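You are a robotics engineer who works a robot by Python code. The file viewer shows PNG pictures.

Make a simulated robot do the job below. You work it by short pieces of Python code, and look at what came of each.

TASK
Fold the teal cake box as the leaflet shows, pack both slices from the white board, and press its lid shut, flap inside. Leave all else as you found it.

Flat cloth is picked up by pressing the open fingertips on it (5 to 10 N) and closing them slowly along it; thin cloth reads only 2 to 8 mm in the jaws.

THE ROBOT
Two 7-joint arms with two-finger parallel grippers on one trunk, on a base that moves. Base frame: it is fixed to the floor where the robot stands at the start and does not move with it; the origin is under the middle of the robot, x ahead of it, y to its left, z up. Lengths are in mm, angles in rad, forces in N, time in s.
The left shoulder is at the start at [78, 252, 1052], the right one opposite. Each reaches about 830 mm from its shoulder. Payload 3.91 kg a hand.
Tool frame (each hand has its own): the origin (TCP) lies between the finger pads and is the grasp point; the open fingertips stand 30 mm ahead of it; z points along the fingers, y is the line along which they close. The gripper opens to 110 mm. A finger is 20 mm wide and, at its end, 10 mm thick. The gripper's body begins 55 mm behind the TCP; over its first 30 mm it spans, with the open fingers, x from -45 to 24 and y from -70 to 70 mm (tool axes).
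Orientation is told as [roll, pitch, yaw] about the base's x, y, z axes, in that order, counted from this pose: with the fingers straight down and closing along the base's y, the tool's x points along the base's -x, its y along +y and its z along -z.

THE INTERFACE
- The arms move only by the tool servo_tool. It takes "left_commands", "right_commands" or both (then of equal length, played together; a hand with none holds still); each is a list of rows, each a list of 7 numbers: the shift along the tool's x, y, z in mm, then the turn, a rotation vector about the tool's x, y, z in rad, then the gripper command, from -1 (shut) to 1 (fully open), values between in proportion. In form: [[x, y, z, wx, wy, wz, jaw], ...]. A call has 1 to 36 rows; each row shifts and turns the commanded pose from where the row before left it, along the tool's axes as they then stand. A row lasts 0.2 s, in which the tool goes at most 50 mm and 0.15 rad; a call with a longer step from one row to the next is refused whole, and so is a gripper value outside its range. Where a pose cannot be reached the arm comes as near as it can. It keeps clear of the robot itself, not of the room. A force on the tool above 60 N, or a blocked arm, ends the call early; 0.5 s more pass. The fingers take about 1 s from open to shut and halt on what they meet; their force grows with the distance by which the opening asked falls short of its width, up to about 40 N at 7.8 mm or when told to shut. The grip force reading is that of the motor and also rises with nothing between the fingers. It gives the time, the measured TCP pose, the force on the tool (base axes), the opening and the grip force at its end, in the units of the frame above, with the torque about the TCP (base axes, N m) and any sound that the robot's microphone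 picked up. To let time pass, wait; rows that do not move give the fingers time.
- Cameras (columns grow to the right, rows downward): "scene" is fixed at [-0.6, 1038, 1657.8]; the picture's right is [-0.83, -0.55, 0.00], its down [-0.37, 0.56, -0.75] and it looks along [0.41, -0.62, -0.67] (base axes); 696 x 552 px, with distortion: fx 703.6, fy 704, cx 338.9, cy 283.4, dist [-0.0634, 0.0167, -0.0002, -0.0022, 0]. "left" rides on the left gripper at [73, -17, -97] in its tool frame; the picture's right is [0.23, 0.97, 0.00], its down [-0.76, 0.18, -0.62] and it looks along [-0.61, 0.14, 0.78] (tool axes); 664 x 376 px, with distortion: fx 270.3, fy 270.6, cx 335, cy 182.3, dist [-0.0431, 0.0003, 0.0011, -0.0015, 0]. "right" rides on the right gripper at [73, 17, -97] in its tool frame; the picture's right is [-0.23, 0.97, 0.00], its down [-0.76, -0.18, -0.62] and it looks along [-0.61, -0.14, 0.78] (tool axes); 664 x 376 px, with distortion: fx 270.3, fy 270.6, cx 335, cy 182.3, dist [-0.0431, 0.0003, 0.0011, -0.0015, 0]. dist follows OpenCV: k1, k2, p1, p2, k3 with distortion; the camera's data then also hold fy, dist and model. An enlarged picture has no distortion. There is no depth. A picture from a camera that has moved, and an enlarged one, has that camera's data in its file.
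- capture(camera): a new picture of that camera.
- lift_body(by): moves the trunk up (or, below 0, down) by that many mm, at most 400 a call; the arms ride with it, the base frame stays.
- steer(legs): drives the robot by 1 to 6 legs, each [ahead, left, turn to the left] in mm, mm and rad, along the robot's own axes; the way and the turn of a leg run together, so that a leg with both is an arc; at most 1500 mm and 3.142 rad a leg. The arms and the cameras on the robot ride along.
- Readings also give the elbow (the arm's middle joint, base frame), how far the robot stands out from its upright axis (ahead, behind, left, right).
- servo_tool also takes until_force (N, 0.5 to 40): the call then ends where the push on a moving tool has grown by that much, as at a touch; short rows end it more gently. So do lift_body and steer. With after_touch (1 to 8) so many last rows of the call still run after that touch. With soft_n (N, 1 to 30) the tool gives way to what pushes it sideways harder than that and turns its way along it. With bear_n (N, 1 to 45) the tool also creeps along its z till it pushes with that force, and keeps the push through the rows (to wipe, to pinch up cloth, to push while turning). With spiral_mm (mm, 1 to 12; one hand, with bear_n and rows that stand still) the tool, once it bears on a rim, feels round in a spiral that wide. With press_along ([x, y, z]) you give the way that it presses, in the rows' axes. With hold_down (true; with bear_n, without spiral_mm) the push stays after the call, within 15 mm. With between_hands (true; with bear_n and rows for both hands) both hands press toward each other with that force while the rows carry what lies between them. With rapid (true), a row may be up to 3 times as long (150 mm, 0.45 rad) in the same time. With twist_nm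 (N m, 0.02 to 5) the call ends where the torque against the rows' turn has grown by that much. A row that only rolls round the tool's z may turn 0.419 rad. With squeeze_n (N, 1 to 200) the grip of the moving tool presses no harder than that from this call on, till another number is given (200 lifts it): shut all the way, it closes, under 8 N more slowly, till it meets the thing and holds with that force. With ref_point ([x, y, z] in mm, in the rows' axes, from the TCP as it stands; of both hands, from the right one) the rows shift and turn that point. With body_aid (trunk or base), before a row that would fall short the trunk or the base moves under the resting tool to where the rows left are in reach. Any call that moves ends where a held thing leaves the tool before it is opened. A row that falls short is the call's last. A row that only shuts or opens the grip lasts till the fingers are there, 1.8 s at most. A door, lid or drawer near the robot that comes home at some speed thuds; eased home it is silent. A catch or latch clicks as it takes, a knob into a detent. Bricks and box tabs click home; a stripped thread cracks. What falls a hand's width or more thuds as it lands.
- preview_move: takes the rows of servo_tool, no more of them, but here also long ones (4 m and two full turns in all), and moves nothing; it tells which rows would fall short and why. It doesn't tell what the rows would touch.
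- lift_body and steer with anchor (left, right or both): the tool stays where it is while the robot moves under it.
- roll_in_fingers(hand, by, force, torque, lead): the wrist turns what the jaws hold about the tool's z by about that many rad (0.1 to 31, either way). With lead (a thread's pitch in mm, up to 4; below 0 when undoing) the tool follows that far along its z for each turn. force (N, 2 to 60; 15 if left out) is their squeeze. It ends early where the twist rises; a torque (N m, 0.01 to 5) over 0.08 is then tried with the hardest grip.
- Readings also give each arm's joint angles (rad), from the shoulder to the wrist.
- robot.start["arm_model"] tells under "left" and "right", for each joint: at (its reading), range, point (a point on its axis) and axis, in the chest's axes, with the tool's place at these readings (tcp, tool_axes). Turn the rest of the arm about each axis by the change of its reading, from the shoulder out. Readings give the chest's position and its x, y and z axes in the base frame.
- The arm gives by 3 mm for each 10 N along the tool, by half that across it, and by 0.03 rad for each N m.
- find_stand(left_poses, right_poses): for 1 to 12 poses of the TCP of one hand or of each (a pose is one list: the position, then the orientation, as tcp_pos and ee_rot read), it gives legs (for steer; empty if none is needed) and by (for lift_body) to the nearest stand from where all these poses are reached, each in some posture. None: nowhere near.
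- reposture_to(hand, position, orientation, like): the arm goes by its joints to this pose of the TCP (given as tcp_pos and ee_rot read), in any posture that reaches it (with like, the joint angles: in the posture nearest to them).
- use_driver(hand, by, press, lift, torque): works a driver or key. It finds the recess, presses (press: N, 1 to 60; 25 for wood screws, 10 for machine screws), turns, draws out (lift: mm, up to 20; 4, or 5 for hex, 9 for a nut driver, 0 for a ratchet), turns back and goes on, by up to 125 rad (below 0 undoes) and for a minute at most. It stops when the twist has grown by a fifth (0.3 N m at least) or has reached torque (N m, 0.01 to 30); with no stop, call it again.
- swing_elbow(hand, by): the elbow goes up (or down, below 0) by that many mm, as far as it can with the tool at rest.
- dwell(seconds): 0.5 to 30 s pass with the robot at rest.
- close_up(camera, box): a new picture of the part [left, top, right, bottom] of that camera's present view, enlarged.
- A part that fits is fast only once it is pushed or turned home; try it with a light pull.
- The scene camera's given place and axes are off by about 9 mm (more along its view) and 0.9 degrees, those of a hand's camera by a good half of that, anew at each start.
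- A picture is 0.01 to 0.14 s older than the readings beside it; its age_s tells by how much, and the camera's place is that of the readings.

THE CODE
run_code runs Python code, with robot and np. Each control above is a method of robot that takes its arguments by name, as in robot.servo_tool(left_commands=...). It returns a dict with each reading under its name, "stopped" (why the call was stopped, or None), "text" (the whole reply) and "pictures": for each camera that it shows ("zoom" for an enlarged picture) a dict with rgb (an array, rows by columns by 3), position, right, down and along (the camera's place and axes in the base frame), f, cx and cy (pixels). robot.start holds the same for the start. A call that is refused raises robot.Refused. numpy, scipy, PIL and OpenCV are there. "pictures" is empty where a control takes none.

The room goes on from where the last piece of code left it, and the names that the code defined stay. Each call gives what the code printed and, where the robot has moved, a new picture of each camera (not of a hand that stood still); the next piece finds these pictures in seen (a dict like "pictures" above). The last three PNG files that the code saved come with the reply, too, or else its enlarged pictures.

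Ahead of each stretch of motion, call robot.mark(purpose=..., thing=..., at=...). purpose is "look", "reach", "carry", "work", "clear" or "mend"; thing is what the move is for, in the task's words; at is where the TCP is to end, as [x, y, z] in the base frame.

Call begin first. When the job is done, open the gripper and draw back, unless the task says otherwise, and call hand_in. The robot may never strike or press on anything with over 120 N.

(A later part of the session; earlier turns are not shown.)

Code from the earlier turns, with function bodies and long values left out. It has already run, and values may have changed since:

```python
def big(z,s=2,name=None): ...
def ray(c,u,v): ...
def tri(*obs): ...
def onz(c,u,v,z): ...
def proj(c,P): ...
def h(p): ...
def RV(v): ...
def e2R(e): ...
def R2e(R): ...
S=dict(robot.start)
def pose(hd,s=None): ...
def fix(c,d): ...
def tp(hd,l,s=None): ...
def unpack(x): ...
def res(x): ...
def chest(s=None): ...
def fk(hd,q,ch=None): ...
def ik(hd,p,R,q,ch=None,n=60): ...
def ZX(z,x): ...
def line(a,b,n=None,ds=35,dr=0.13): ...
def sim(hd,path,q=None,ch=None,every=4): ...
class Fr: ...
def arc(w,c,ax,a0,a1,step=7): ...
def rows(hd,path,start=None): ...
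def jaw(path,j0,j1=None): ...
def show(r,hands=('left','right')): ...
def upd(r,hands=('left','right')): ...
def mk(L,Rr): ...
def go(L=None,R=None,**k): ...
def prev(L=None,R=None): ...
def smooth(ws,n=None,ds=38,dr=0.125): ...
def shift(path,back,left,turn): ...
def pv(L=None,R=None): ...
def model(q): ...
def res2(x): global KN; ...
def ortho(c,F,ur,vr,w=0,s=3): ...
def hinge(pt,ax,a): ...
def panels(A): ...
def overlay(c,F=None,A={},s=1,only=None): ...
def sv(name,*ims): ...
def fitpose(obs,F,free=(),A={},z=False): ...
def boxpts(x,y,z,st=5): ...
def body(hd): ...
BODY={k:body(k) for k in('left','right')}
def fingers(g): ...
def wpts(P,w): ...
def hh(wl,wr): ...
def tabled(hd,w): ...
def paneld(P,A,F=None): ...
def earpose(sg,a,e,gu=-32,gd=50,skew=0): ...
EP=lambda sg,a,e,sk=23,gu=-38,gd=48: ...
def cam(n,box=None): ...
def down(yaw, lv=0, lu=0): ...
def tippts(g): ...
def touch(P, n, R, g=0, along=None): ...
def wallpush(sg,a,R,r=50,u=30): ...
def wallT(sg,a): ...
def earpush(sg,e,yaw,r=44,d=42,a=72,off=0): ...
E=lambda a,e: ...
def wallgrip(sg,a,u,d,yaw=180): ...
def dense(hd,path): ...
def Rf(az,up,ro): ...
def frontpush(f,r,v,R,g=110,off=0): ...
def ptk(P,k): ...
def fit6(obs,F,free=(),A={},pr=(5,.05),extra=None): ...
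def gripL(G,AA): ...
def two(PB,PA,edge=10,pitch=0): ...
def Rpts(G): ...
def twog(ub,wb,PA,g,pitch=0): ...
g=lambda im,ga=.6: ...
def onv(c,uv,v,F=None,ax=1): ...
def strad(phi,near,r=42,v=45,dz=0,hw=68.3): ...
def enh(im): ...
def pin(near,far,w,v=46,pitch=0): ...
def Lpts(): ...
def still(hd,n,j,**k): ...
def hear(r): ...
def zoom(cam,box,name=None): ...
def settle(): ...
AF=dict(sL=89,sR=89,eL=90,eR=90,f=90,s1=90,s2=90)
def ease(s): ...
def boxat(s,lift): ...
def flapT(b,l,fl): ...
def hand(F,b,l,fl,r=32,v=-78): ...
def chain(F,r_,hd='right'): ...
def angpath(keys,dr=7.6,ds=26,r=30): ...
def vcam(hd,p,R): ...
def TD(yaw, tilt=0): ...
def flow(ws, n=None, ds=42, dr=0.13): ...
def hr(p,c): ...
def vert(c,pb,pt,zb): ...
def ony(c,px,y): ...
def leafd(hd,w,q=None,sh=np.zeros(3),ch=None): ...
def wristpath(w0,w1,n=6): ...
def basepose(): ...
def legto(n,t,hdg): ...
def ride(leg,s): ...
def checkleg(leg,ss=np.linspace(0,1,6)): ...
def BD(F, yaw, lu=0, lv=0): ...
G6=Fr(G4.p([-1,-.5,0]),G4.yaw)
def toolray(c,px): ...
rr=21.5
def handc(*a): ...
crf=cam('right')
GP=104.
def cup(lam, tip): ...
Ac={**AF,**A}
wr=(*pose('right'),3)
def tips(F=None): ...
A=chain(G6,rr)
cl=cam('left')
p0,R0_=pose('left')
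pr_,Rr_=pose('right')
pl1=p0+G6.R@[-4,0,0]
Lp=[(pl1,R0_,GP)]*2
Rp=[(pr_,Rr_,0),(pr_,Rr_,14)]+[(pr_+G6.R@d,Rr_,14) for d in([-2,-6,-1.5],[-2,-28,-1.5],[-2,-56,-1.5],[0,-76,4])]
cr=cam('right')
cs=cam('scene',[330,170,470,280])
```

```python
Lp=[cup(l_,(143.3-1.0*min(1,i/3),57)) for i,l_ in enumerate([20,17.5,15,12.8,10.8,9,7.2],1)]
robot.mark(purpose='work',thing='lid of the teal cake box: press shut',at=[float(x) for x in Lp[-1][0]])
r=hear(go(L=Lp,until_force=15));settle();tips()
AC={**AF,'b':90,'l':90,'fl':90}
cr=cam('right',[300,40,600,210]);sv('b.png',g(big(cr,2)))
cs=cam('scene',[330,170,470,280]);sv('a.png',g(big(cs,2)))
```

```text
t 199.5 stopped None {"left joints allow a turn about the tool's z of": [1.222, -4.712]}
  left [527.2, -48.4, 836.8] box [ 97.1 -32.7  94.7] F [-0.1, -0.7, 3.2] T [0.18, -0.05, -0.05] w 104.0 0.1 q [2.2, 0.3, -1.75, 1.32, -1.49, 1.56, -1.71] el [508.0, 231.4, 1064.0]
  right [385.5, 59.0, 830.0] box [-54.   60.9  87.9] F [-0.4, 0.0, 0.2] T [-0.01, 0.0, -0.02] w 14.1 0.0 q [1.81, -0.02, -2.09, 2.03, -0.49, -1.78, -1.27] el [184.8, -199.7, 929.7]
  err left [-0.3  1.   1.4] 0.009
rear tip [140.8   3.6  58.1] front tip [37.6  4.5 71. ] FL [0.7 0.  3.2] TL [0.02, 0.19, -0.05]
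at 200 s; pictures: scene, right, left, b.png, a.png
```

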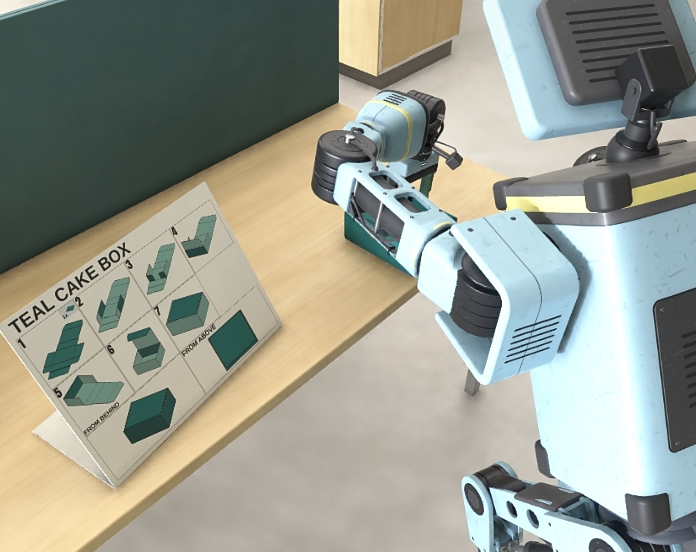

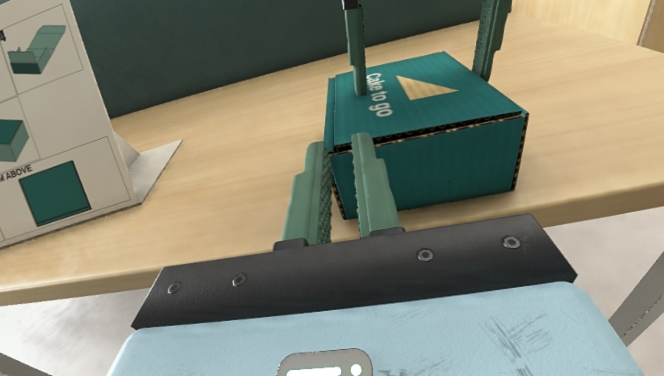

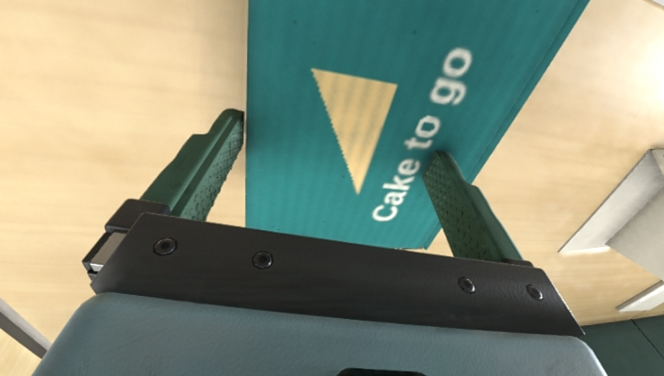

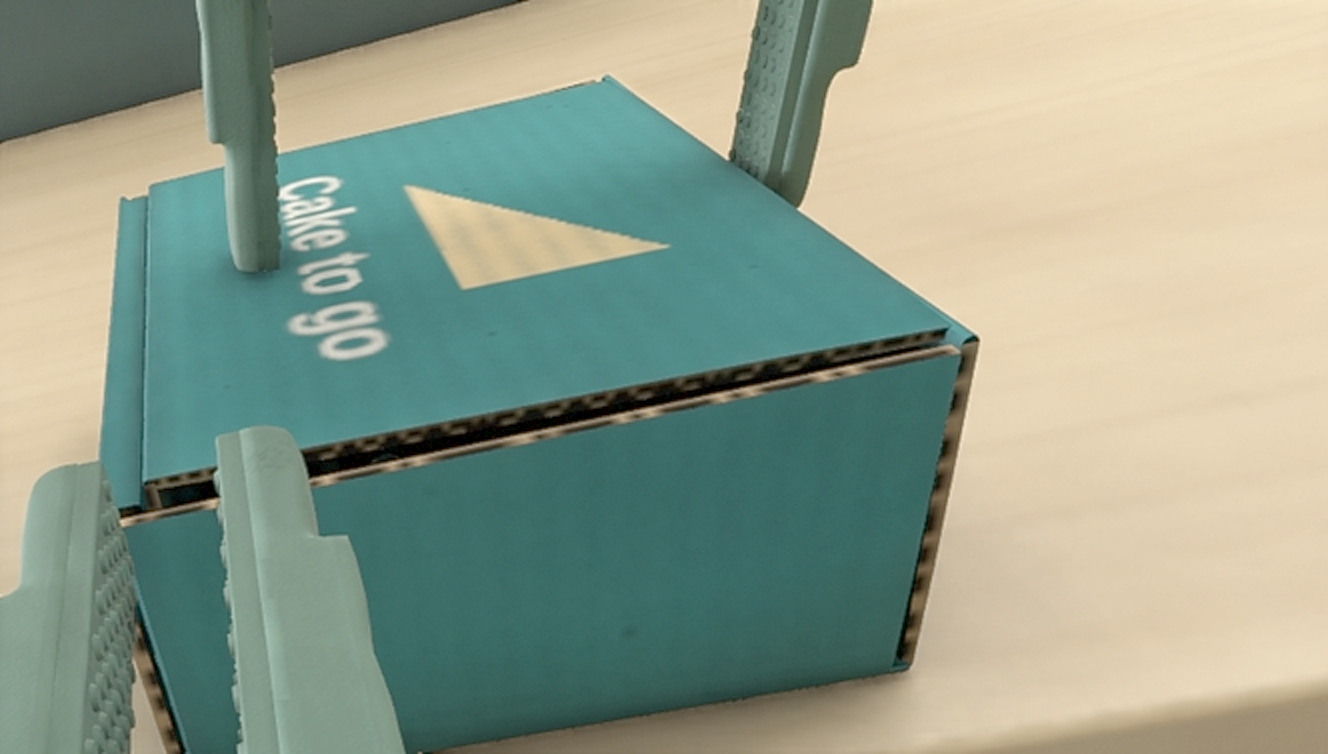

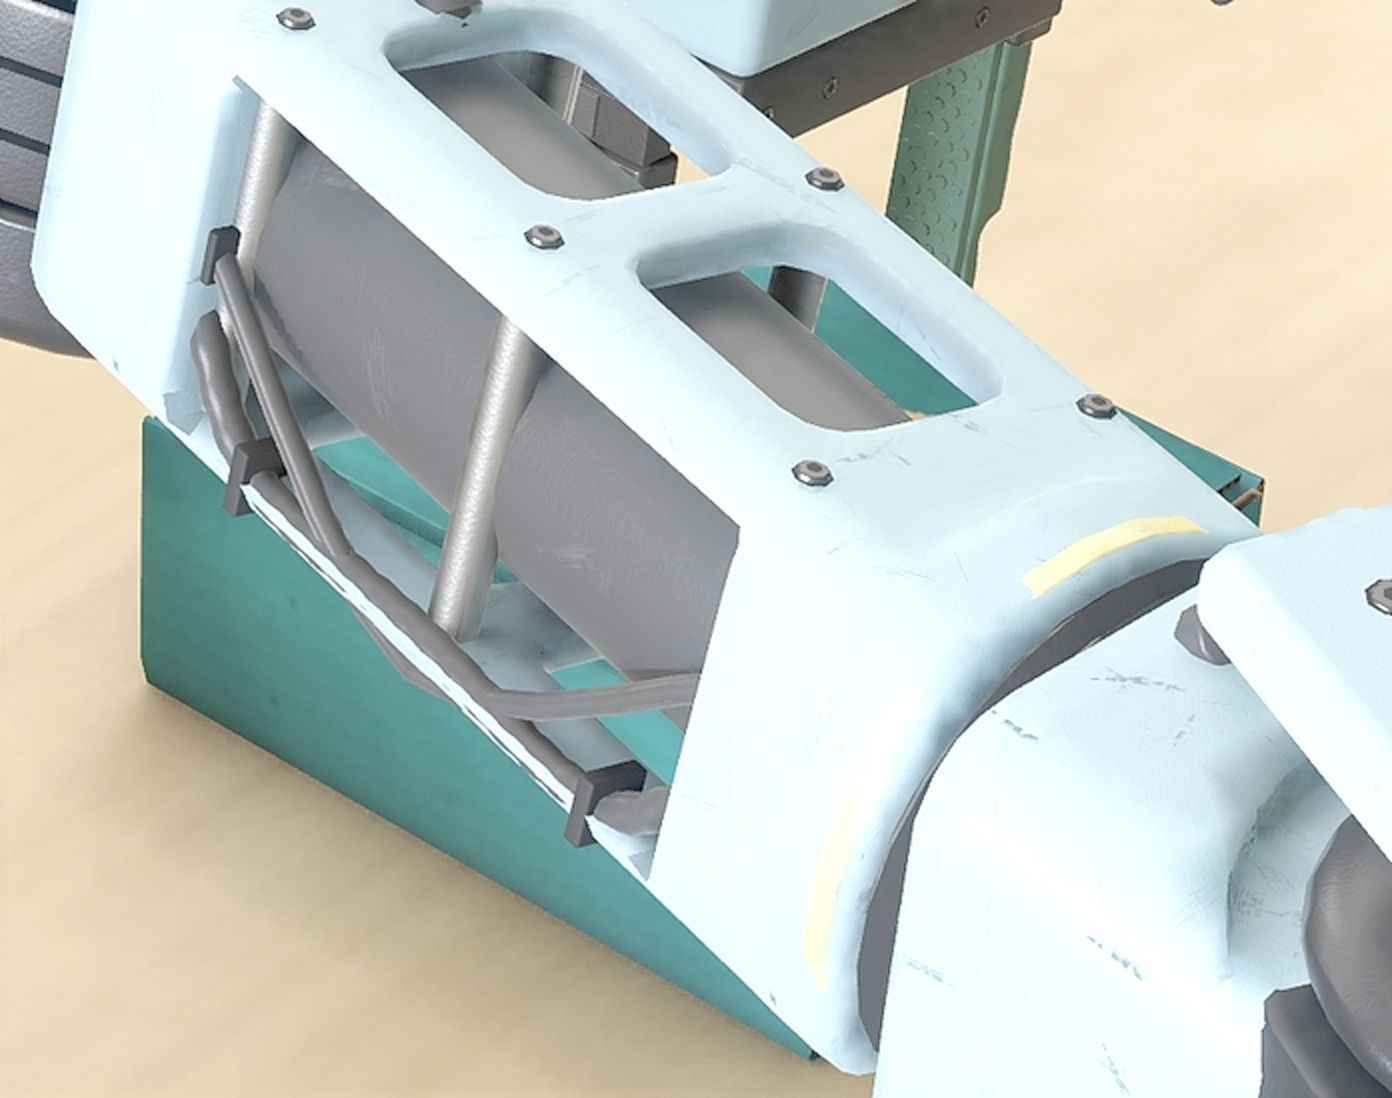

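```python
w0=pose('left');piv=tp('left',[0,-GP/2,30])
Lp=jaw(arc(w0,piv,G6.R[:,1],0,-3.2,step=0.55),GP)
print([G6.inv(wpts(np.array([[0,GP/2,30]]),w))[0,2].round(1) for w in Lp])
r=hear(go(L=Lp,until_force=7));settle();tips()
cr=cam('right',[300,40,600,210]);sv('b.png',g(big(cr,2)))
cl=cam('left');sv('c.png',g(big(cl,2))[::-1,::-1].copy())
```

```text
[np.float64(70.0), np.float64(69.1), np.float64(68.1), np.float64(67.1), np.float64(66.2), np.float64(65.2)]
t 201.1 stopped None {"left joints allow a turn about the tool's z of": [1.222, -4.712]}
  left [527.8, -47.0, 835.2] box [ 97.6 -31.2  93.1] F [-0.6, -0.1, 6.5] T [0.35, -0.1, 0.01] w 104.6 0.0 q [2.2, 0.34, -1.73, 1.36, -1.5, 1.52, -1.7] el [512.2, 241.9, 1064.6]
  right [385.2, 58.9, 830.2] box [-54.3  60.8  88.1] F [-0.3, -0.4, -0.2] T [-0.02, -0.02, -0.01] w 14.1 0.1 q [1.81, -0.02, -2.09, 2.03, -0.49, -1.78, -1.27] el [184.8, -199.7, 929.7]
  err left [ 0.7 -1.2  1.5] 0.007
rear tip [141.2   3.1  59.9] front tip [36.9  3.8 67.7] FL [ 0.2 -0.6  6.5] TL [0.04, 0.36, 0.01]
at 201 s; pictures: scene, left, b.png, c.png
```

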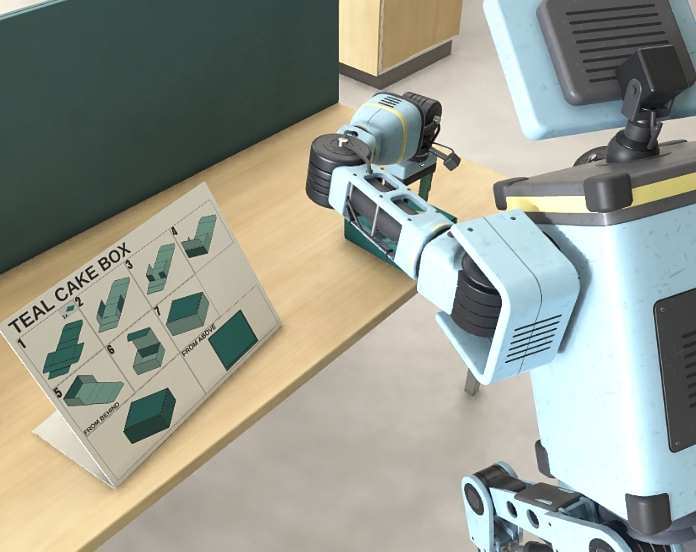

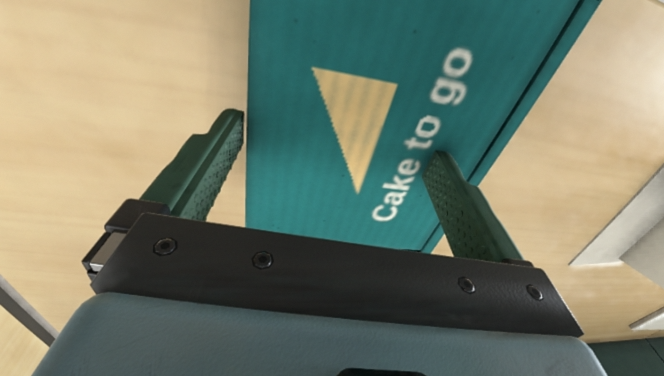

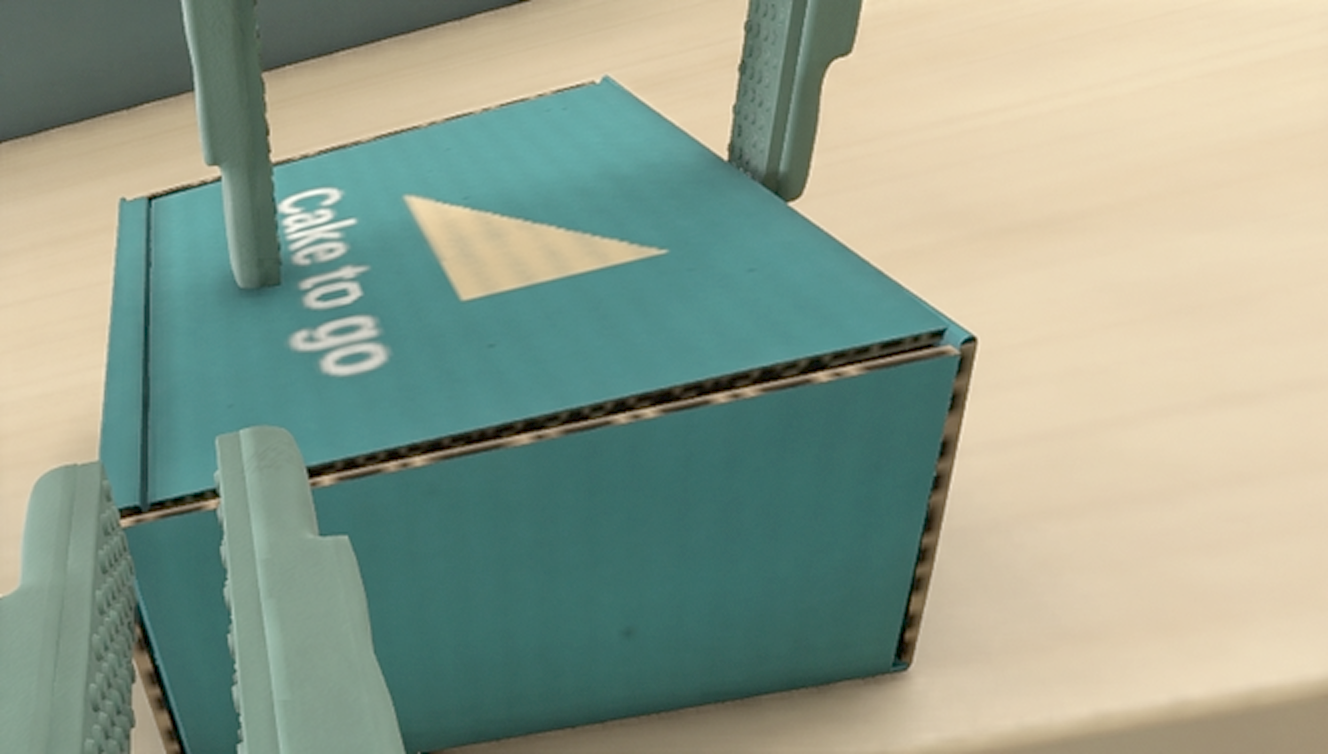

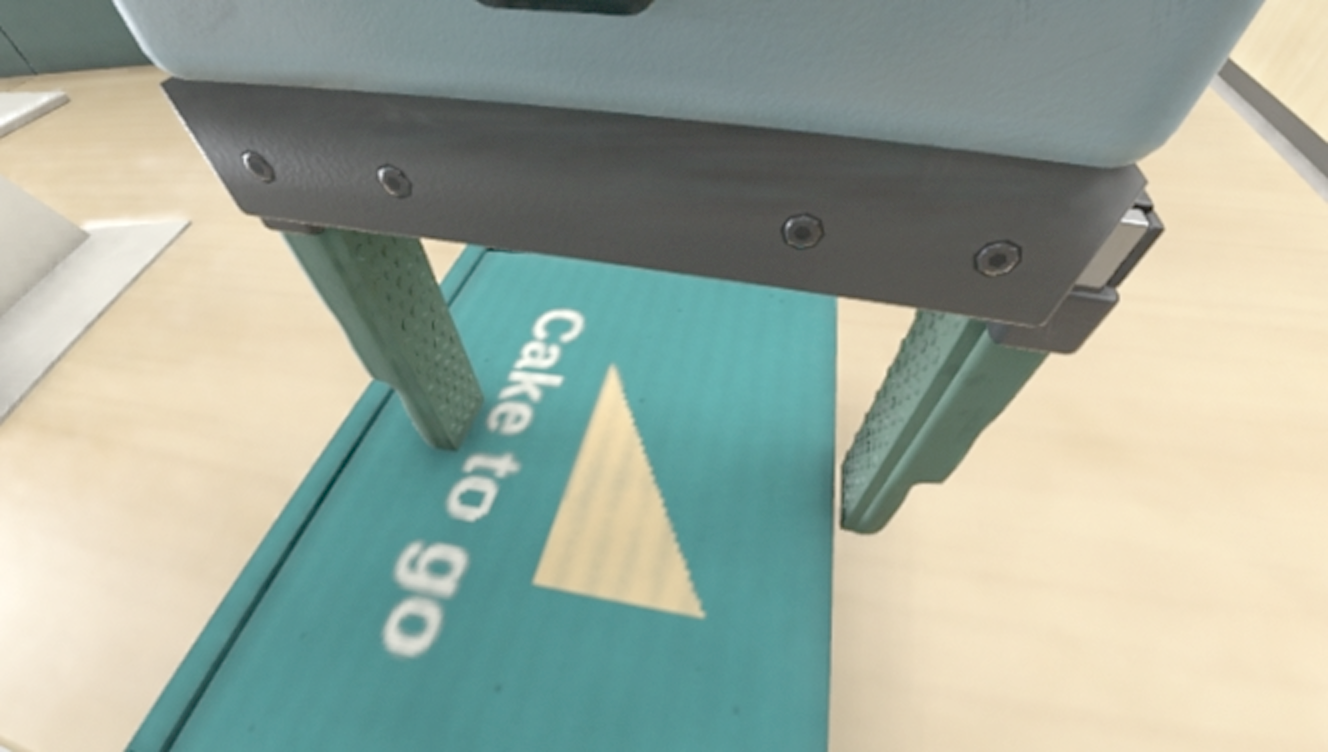

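```python
crPress=cr;p0,R0_=pose('left')
robot.mark(purpose='clear',thing='shut lid of the teal cake box',at=[float(x) for x in G6.p([40,-110,240])])
r=hear(go(L=[(p0+G6.R@[0,0,3],R0_,GP),(p0+G6.R@[1,0,7],R0_,GP),(p0+G6.R@[4,0,11],R0_,110)]));settle();tips()
cr=cam('right',[300,40,600,210]);sv('b.png',g(big(cr,2)))
cl=cam('left');sv('c.png',g(big(cl,2))[::-1,::-1].copy())
```

```text
t 202.3 stopped None {"left joints allow a turn about the tool's z of": [1.222, -4.712]}
  left [527.8, -51.6, 843.5] box [ 98.  -35.8 101.4] F [0.1, 0.2, -0.4] T [0.02, 0.0, 0.01] w 110.1 0.0 q [2.21, 0.33, -1.72, 1.36, -1.49, 1.52, -1.7] el [510.4, 242.6, 1063.7]
  right [385.5, 58.9, 830.1] box [-54.   60.8  88. ] F [1.0, -0.3, 0.3] T [-0.03, -0.02, 0.02] w 14.1 0.1 q [1.81, -0.02, -2.09, 2.03, -0.49, -1.78, -1.27] el [184.8, -199.7, 929.7]
  err left [ 2.  -1.7 -3.3] 0.006
rear tip [149.2   3.9  68.6] front tip [39.4  4.9 75.7] FL [-0.2  0.1 -0.4] TL [-0.0, 0.02, 0.01]
at 202 s; pictures: scene, left, b.png, c.png
```

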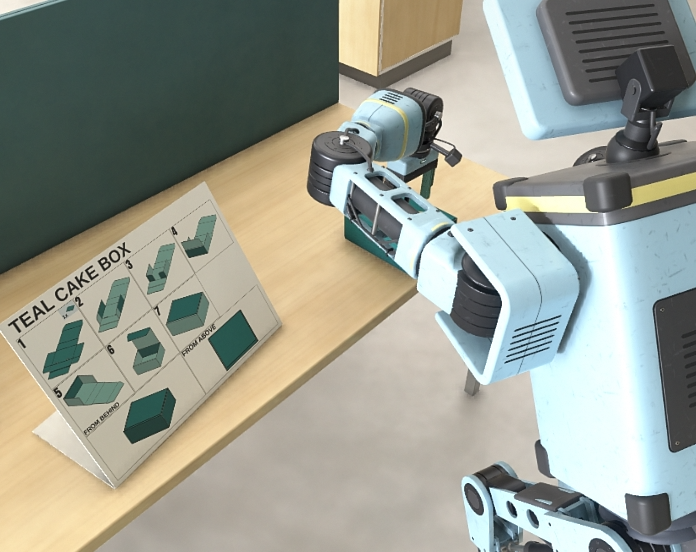

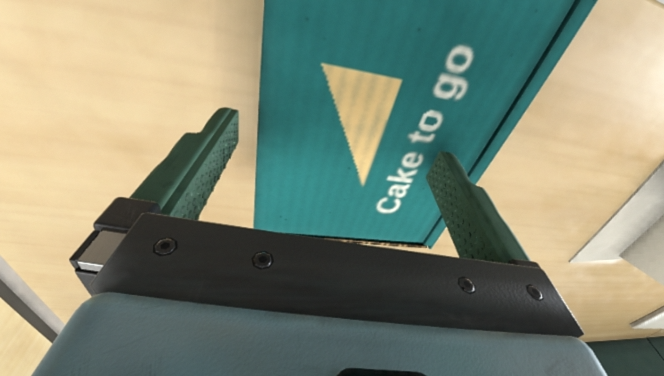

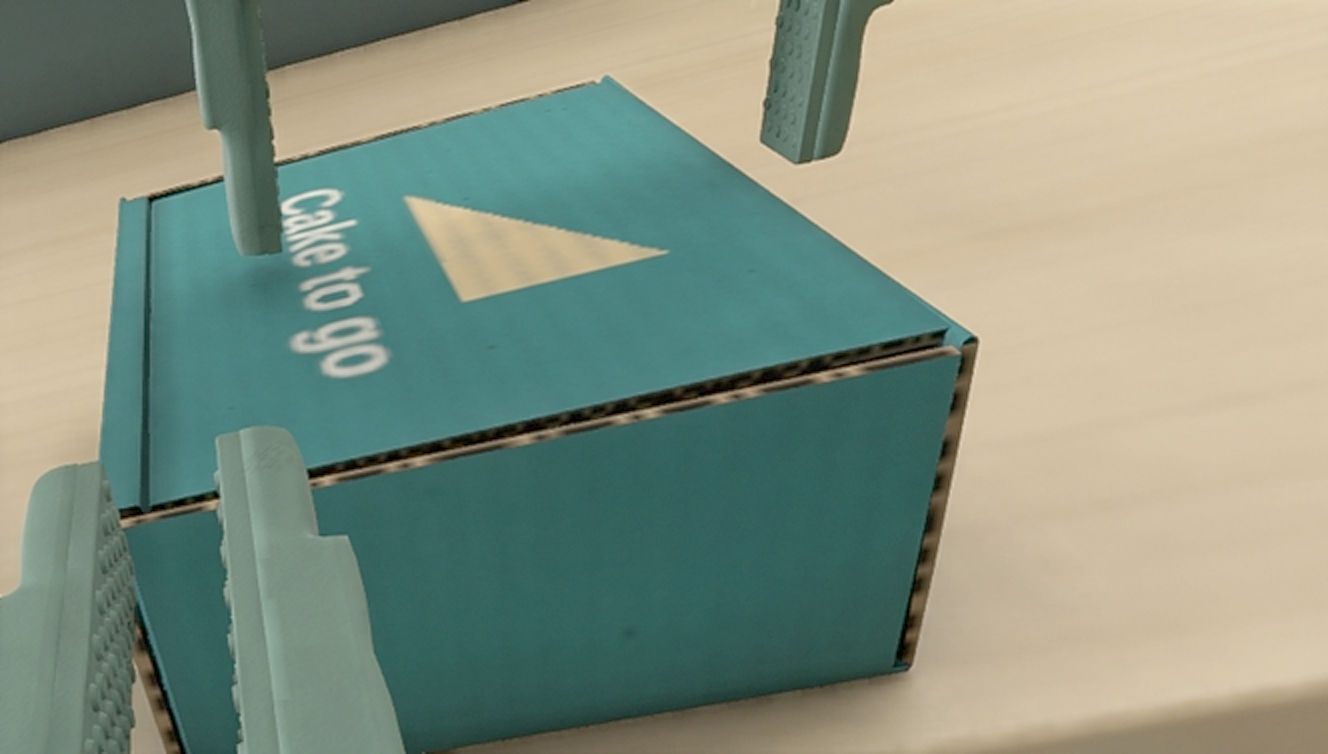

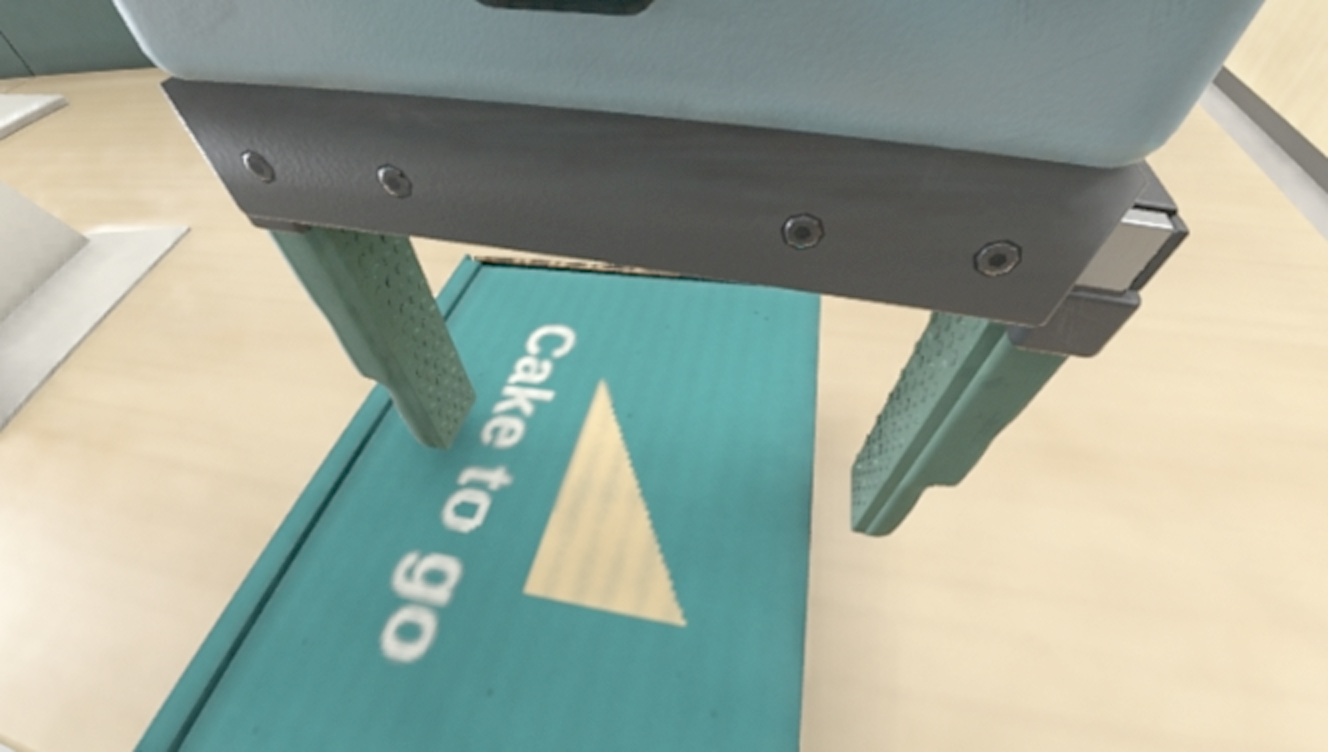

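```python
p0,R0_=pose('left');pr_,Rr_=pose('right')
Lp=flow([(p0,R0_,110),(p0+[0,0,40],R0_,110),(G6.p([45,-75,235]),R0_,110)],ds=32)
Rp=flow([(pr_,Rr_,14),(pr_+G6.R@[20,-35,8],Rr_,55),(G6.p([110,-225,115]),Rr_,110)],n=len(Lp))
t_=pv(Lp,Rp);print(t_,[round(hh(a,b)) for a,b in zip(Lp,Rp)],[round(tabled('right',b)) for b in Rp])
if t_.startswith('every'):
    robot.mark(purpose='clear',thing='shut teal cake box',at=[float(x) for x in Lp[-1][0]])
    r=hear(go(L=Lp,R=Rp));r=hear(upd(robot.dwell(seconds=2)));settle()
    cr=cam('right');sv('b.png',g(big(cr,2)))
    cl=cam('left',[170,0,490,181]);sv('c.png',g(big(cl,2))[::-1,::-1].copy())
    cs=cam('scene');sv('a.png',big(cs,2))
```

```text
every row is in reach [136, 155, 160, 154, 146, 140] [91, 102, 113, 122, 130, 136]
t 204.0 stopped None {"left joints allow a turn about the tool's z of": [1.571, -4.712], "right joints allow a turn about the tool's z of": [5.76, -1.92]}
  left [459.9, 10.8, 978.1] box [ 24.6  19.9 236. ] F [-0.2, -0.4, -0.3] T [0.0, 0.03, -0.02] w 110.1 0.0 q [2.44, 0.49, -1.59, 1.74, -1.29, 1.71, -1.47] el [518.4, 301.4, 1140.3]
  right [297.9, -21.4, 854.7] box [-133.7  -27.4  112.6] F [-0.7, 0.6, -0.2] T [-0.02, 0.02, 0.02] w 110.0 0.0 q [1.63, 0.4, -2.0, 2.41, -0.78, -1.69, -1.52] el [75.2, -294.2, 883.6]
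  err left [ 2.4 -2.7  1. ] 0.003
  err right [-0.5  2.3 -2.4] 0.007
t 206.0 stopped None {'left_mean force': [0.04, 0.03, 0.03], 'right_mean force': [0.09, 0.03, 0.09]}
  left [458.7, 10.8, 977.7] box [ 23.4  19.8 235.6] F [0.4, -0.8, 1.1] T [0.01, 0.0, 0.02] w 110.1 0.0 q [2.43, 0.49, -1.59, 1.74, -1.29, 1.71, -1.47] el [515.5, 299.1, 1137.9]
  right [298.1, -21.2, 854.4] box [-133.5  -27.2  112.3] F [-0.4, 0.5, 0.1] T [0.02, 0.0, 0.0] w 110.0 0.1 q [1.63, 0.4, -2.0, 2.41, -0.78, -1.69, -1.52] el [75.2, -294.2, 883.6]
at 206 s; pictures: scene, right, left, b.png, c.png, a.png
```

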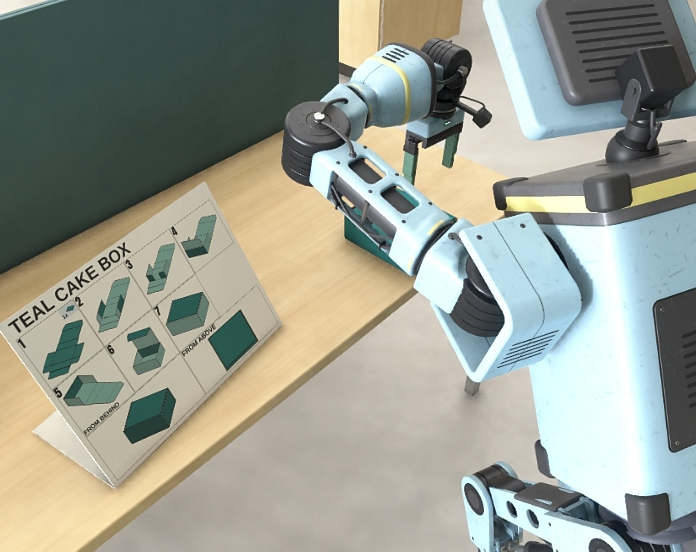

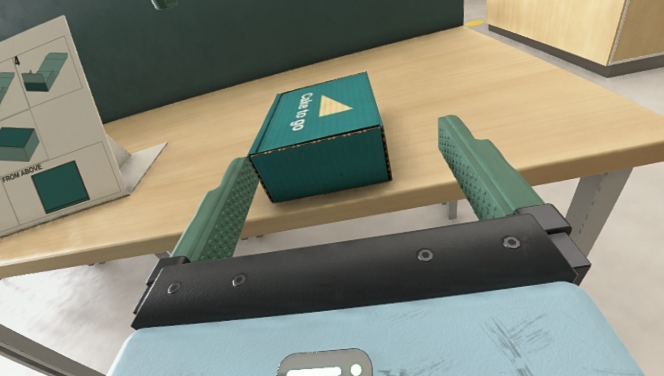

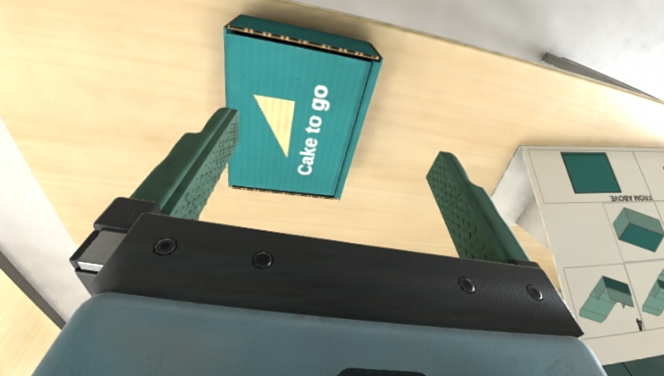

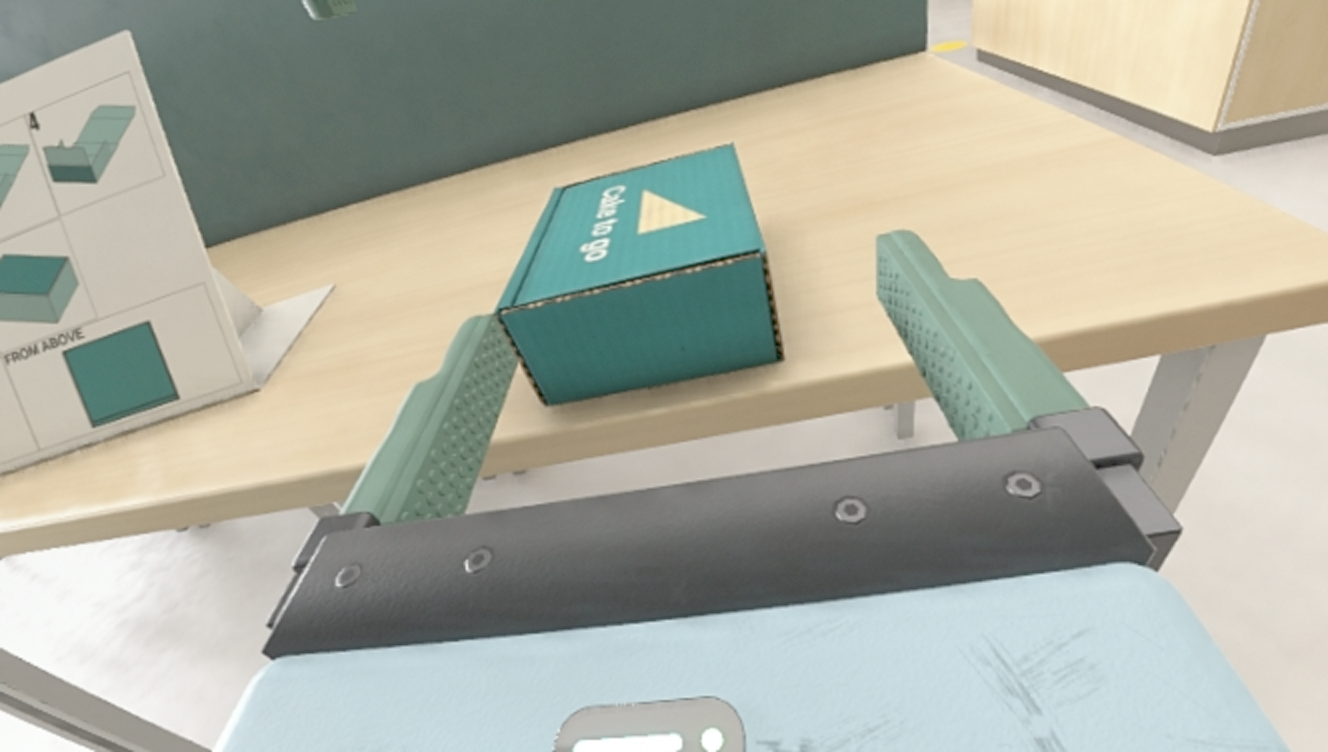

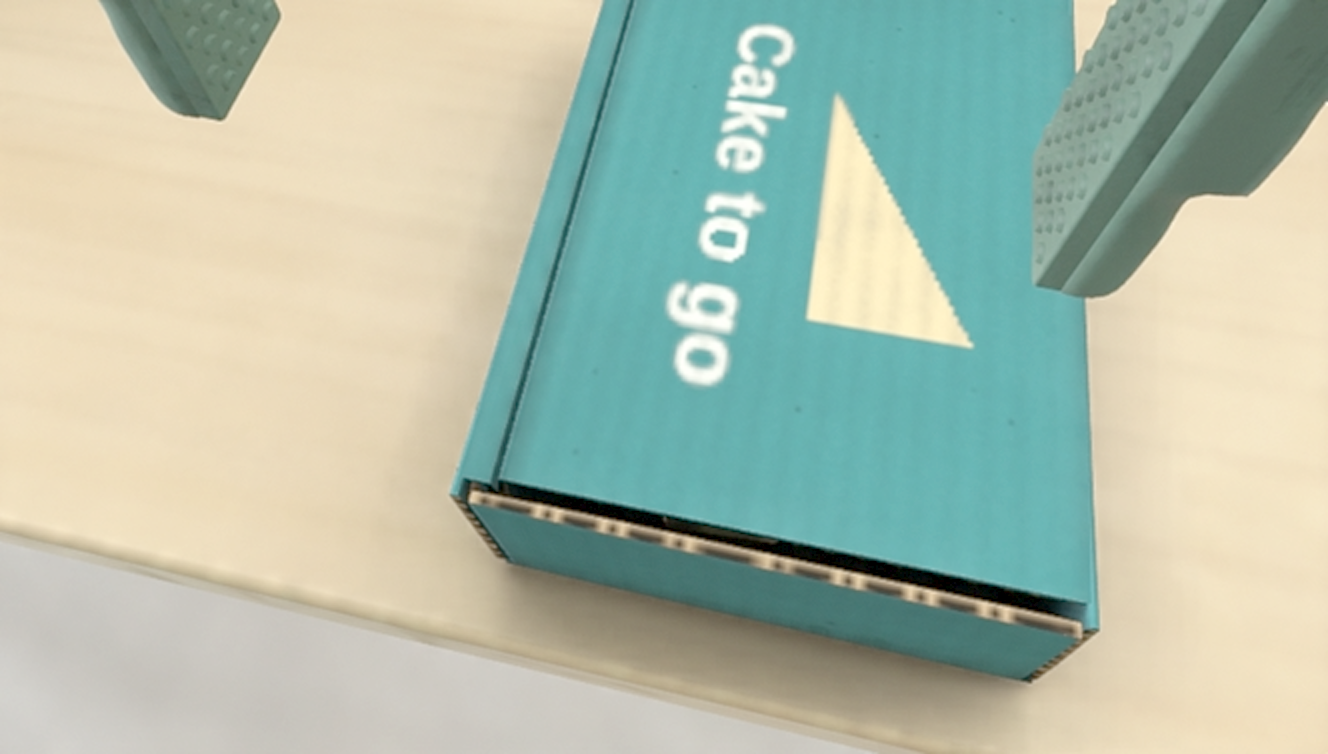

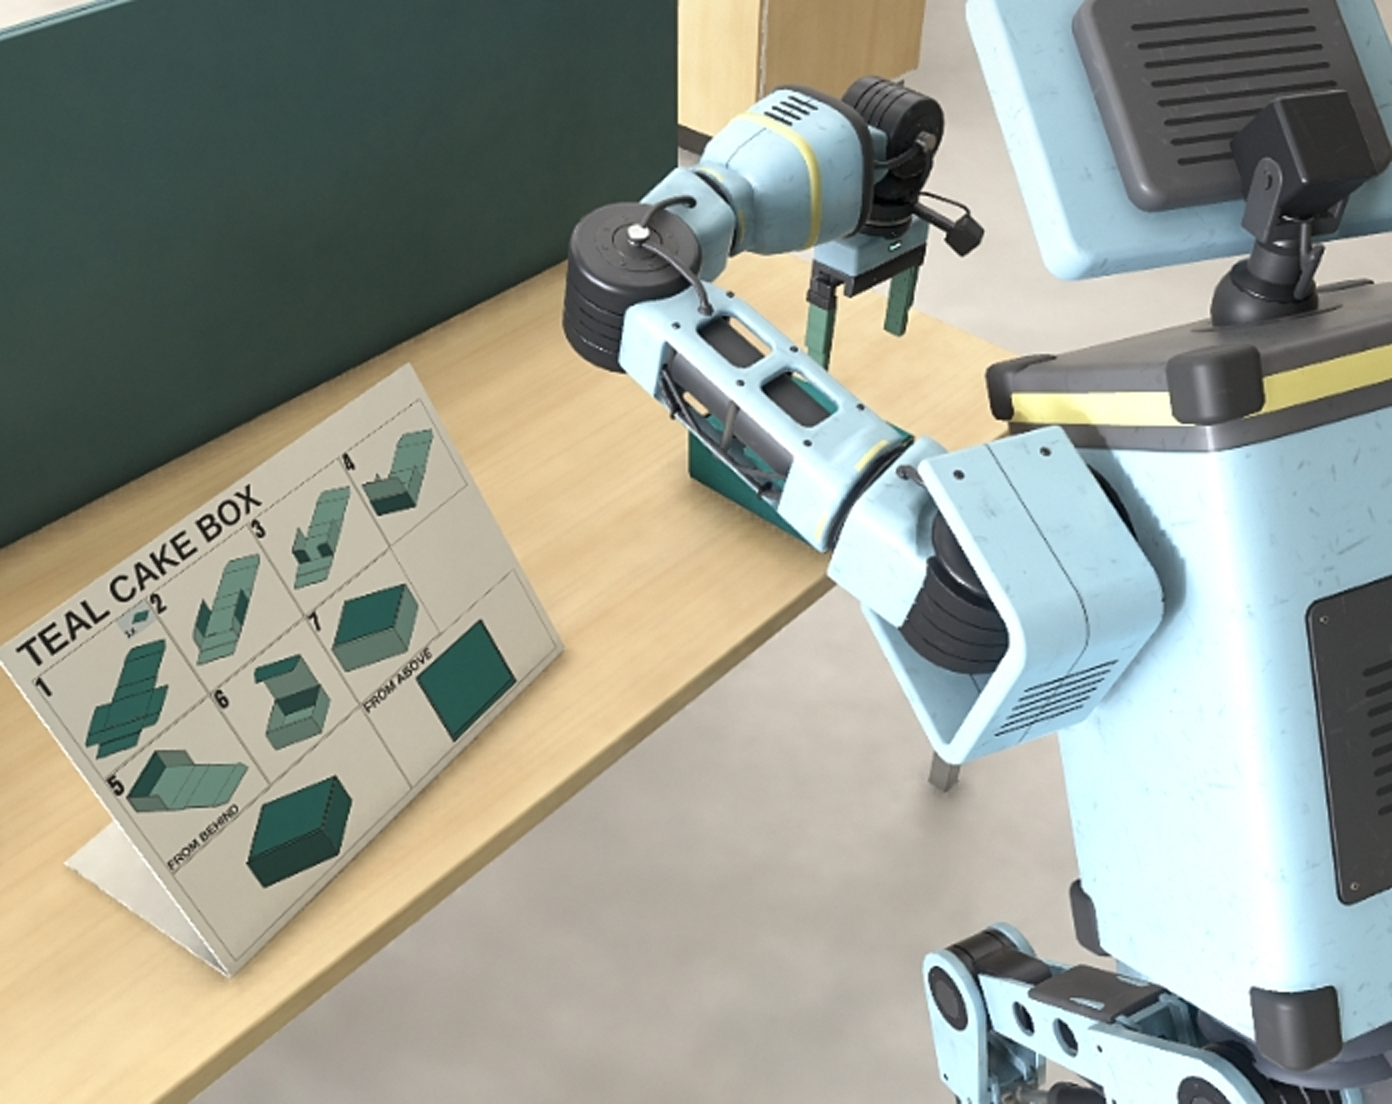

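```python
z=cam('scene',[0,360,150,500]);sv('a.png',big(z,2))
cr=cam('right',[190,60,450,207]);sv('b.png',g(big(cr,2)))
```

```text
at 206 s; pictures: a.png, b.png
```

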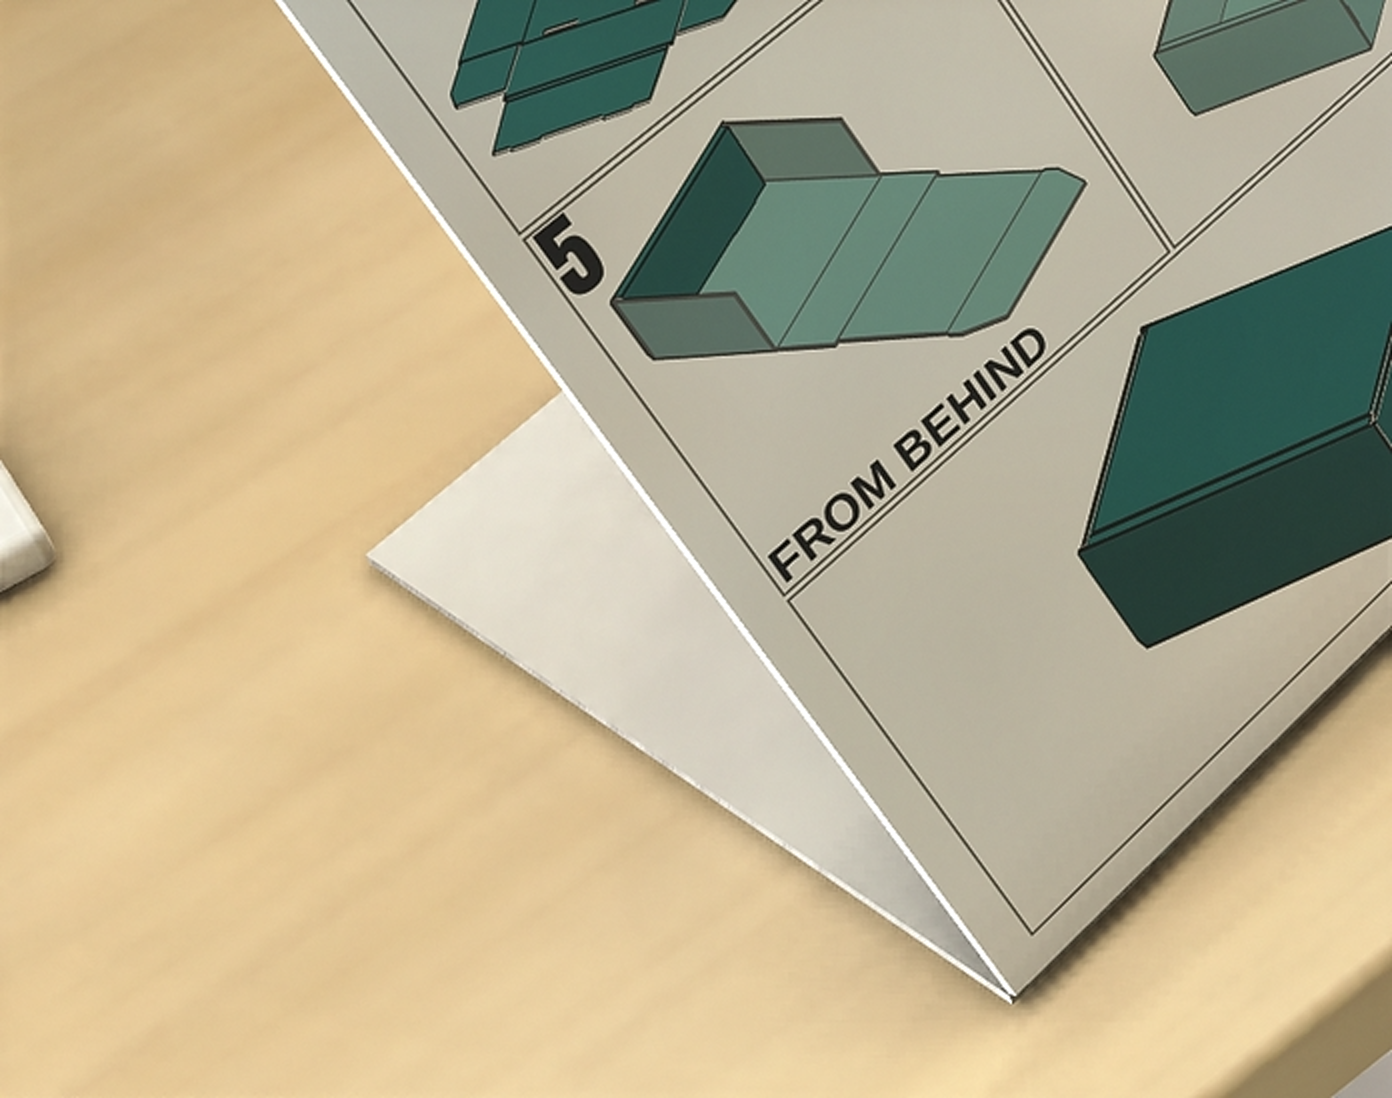

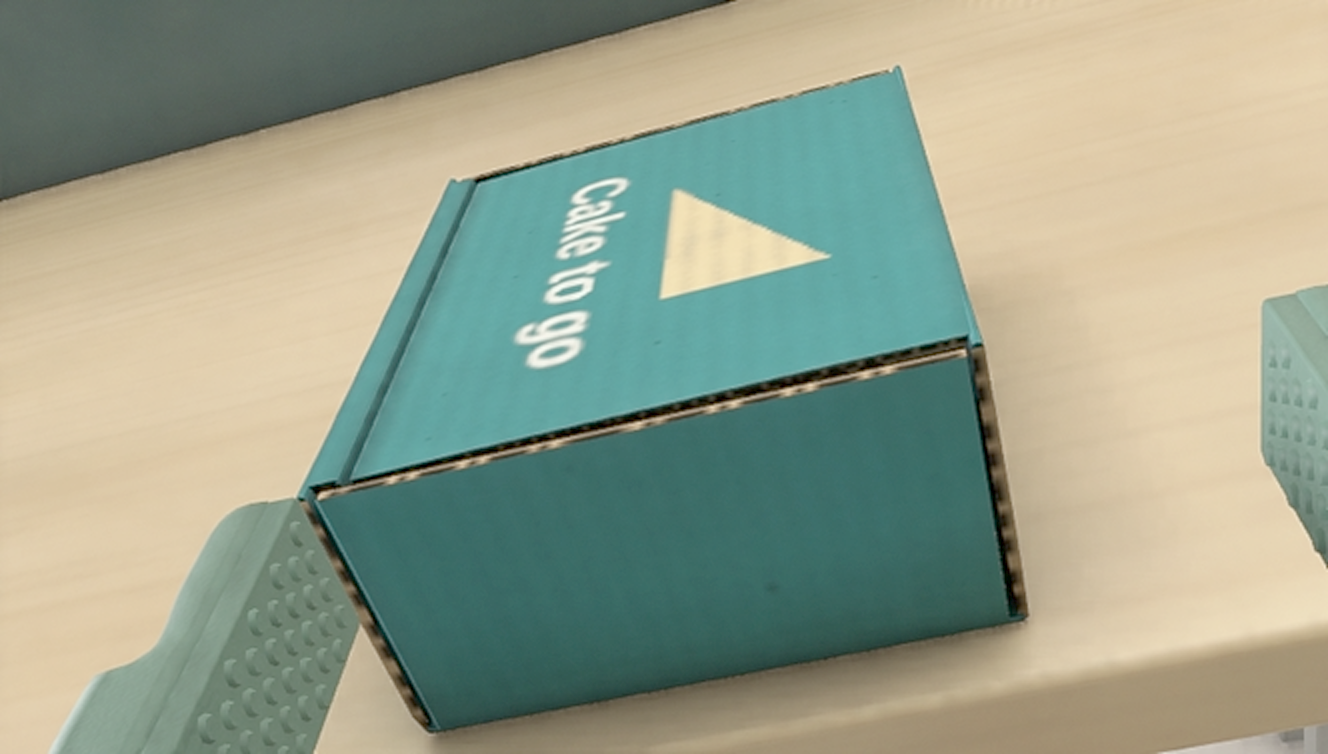

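Request:
hand_in()

```text
Handed in.
```

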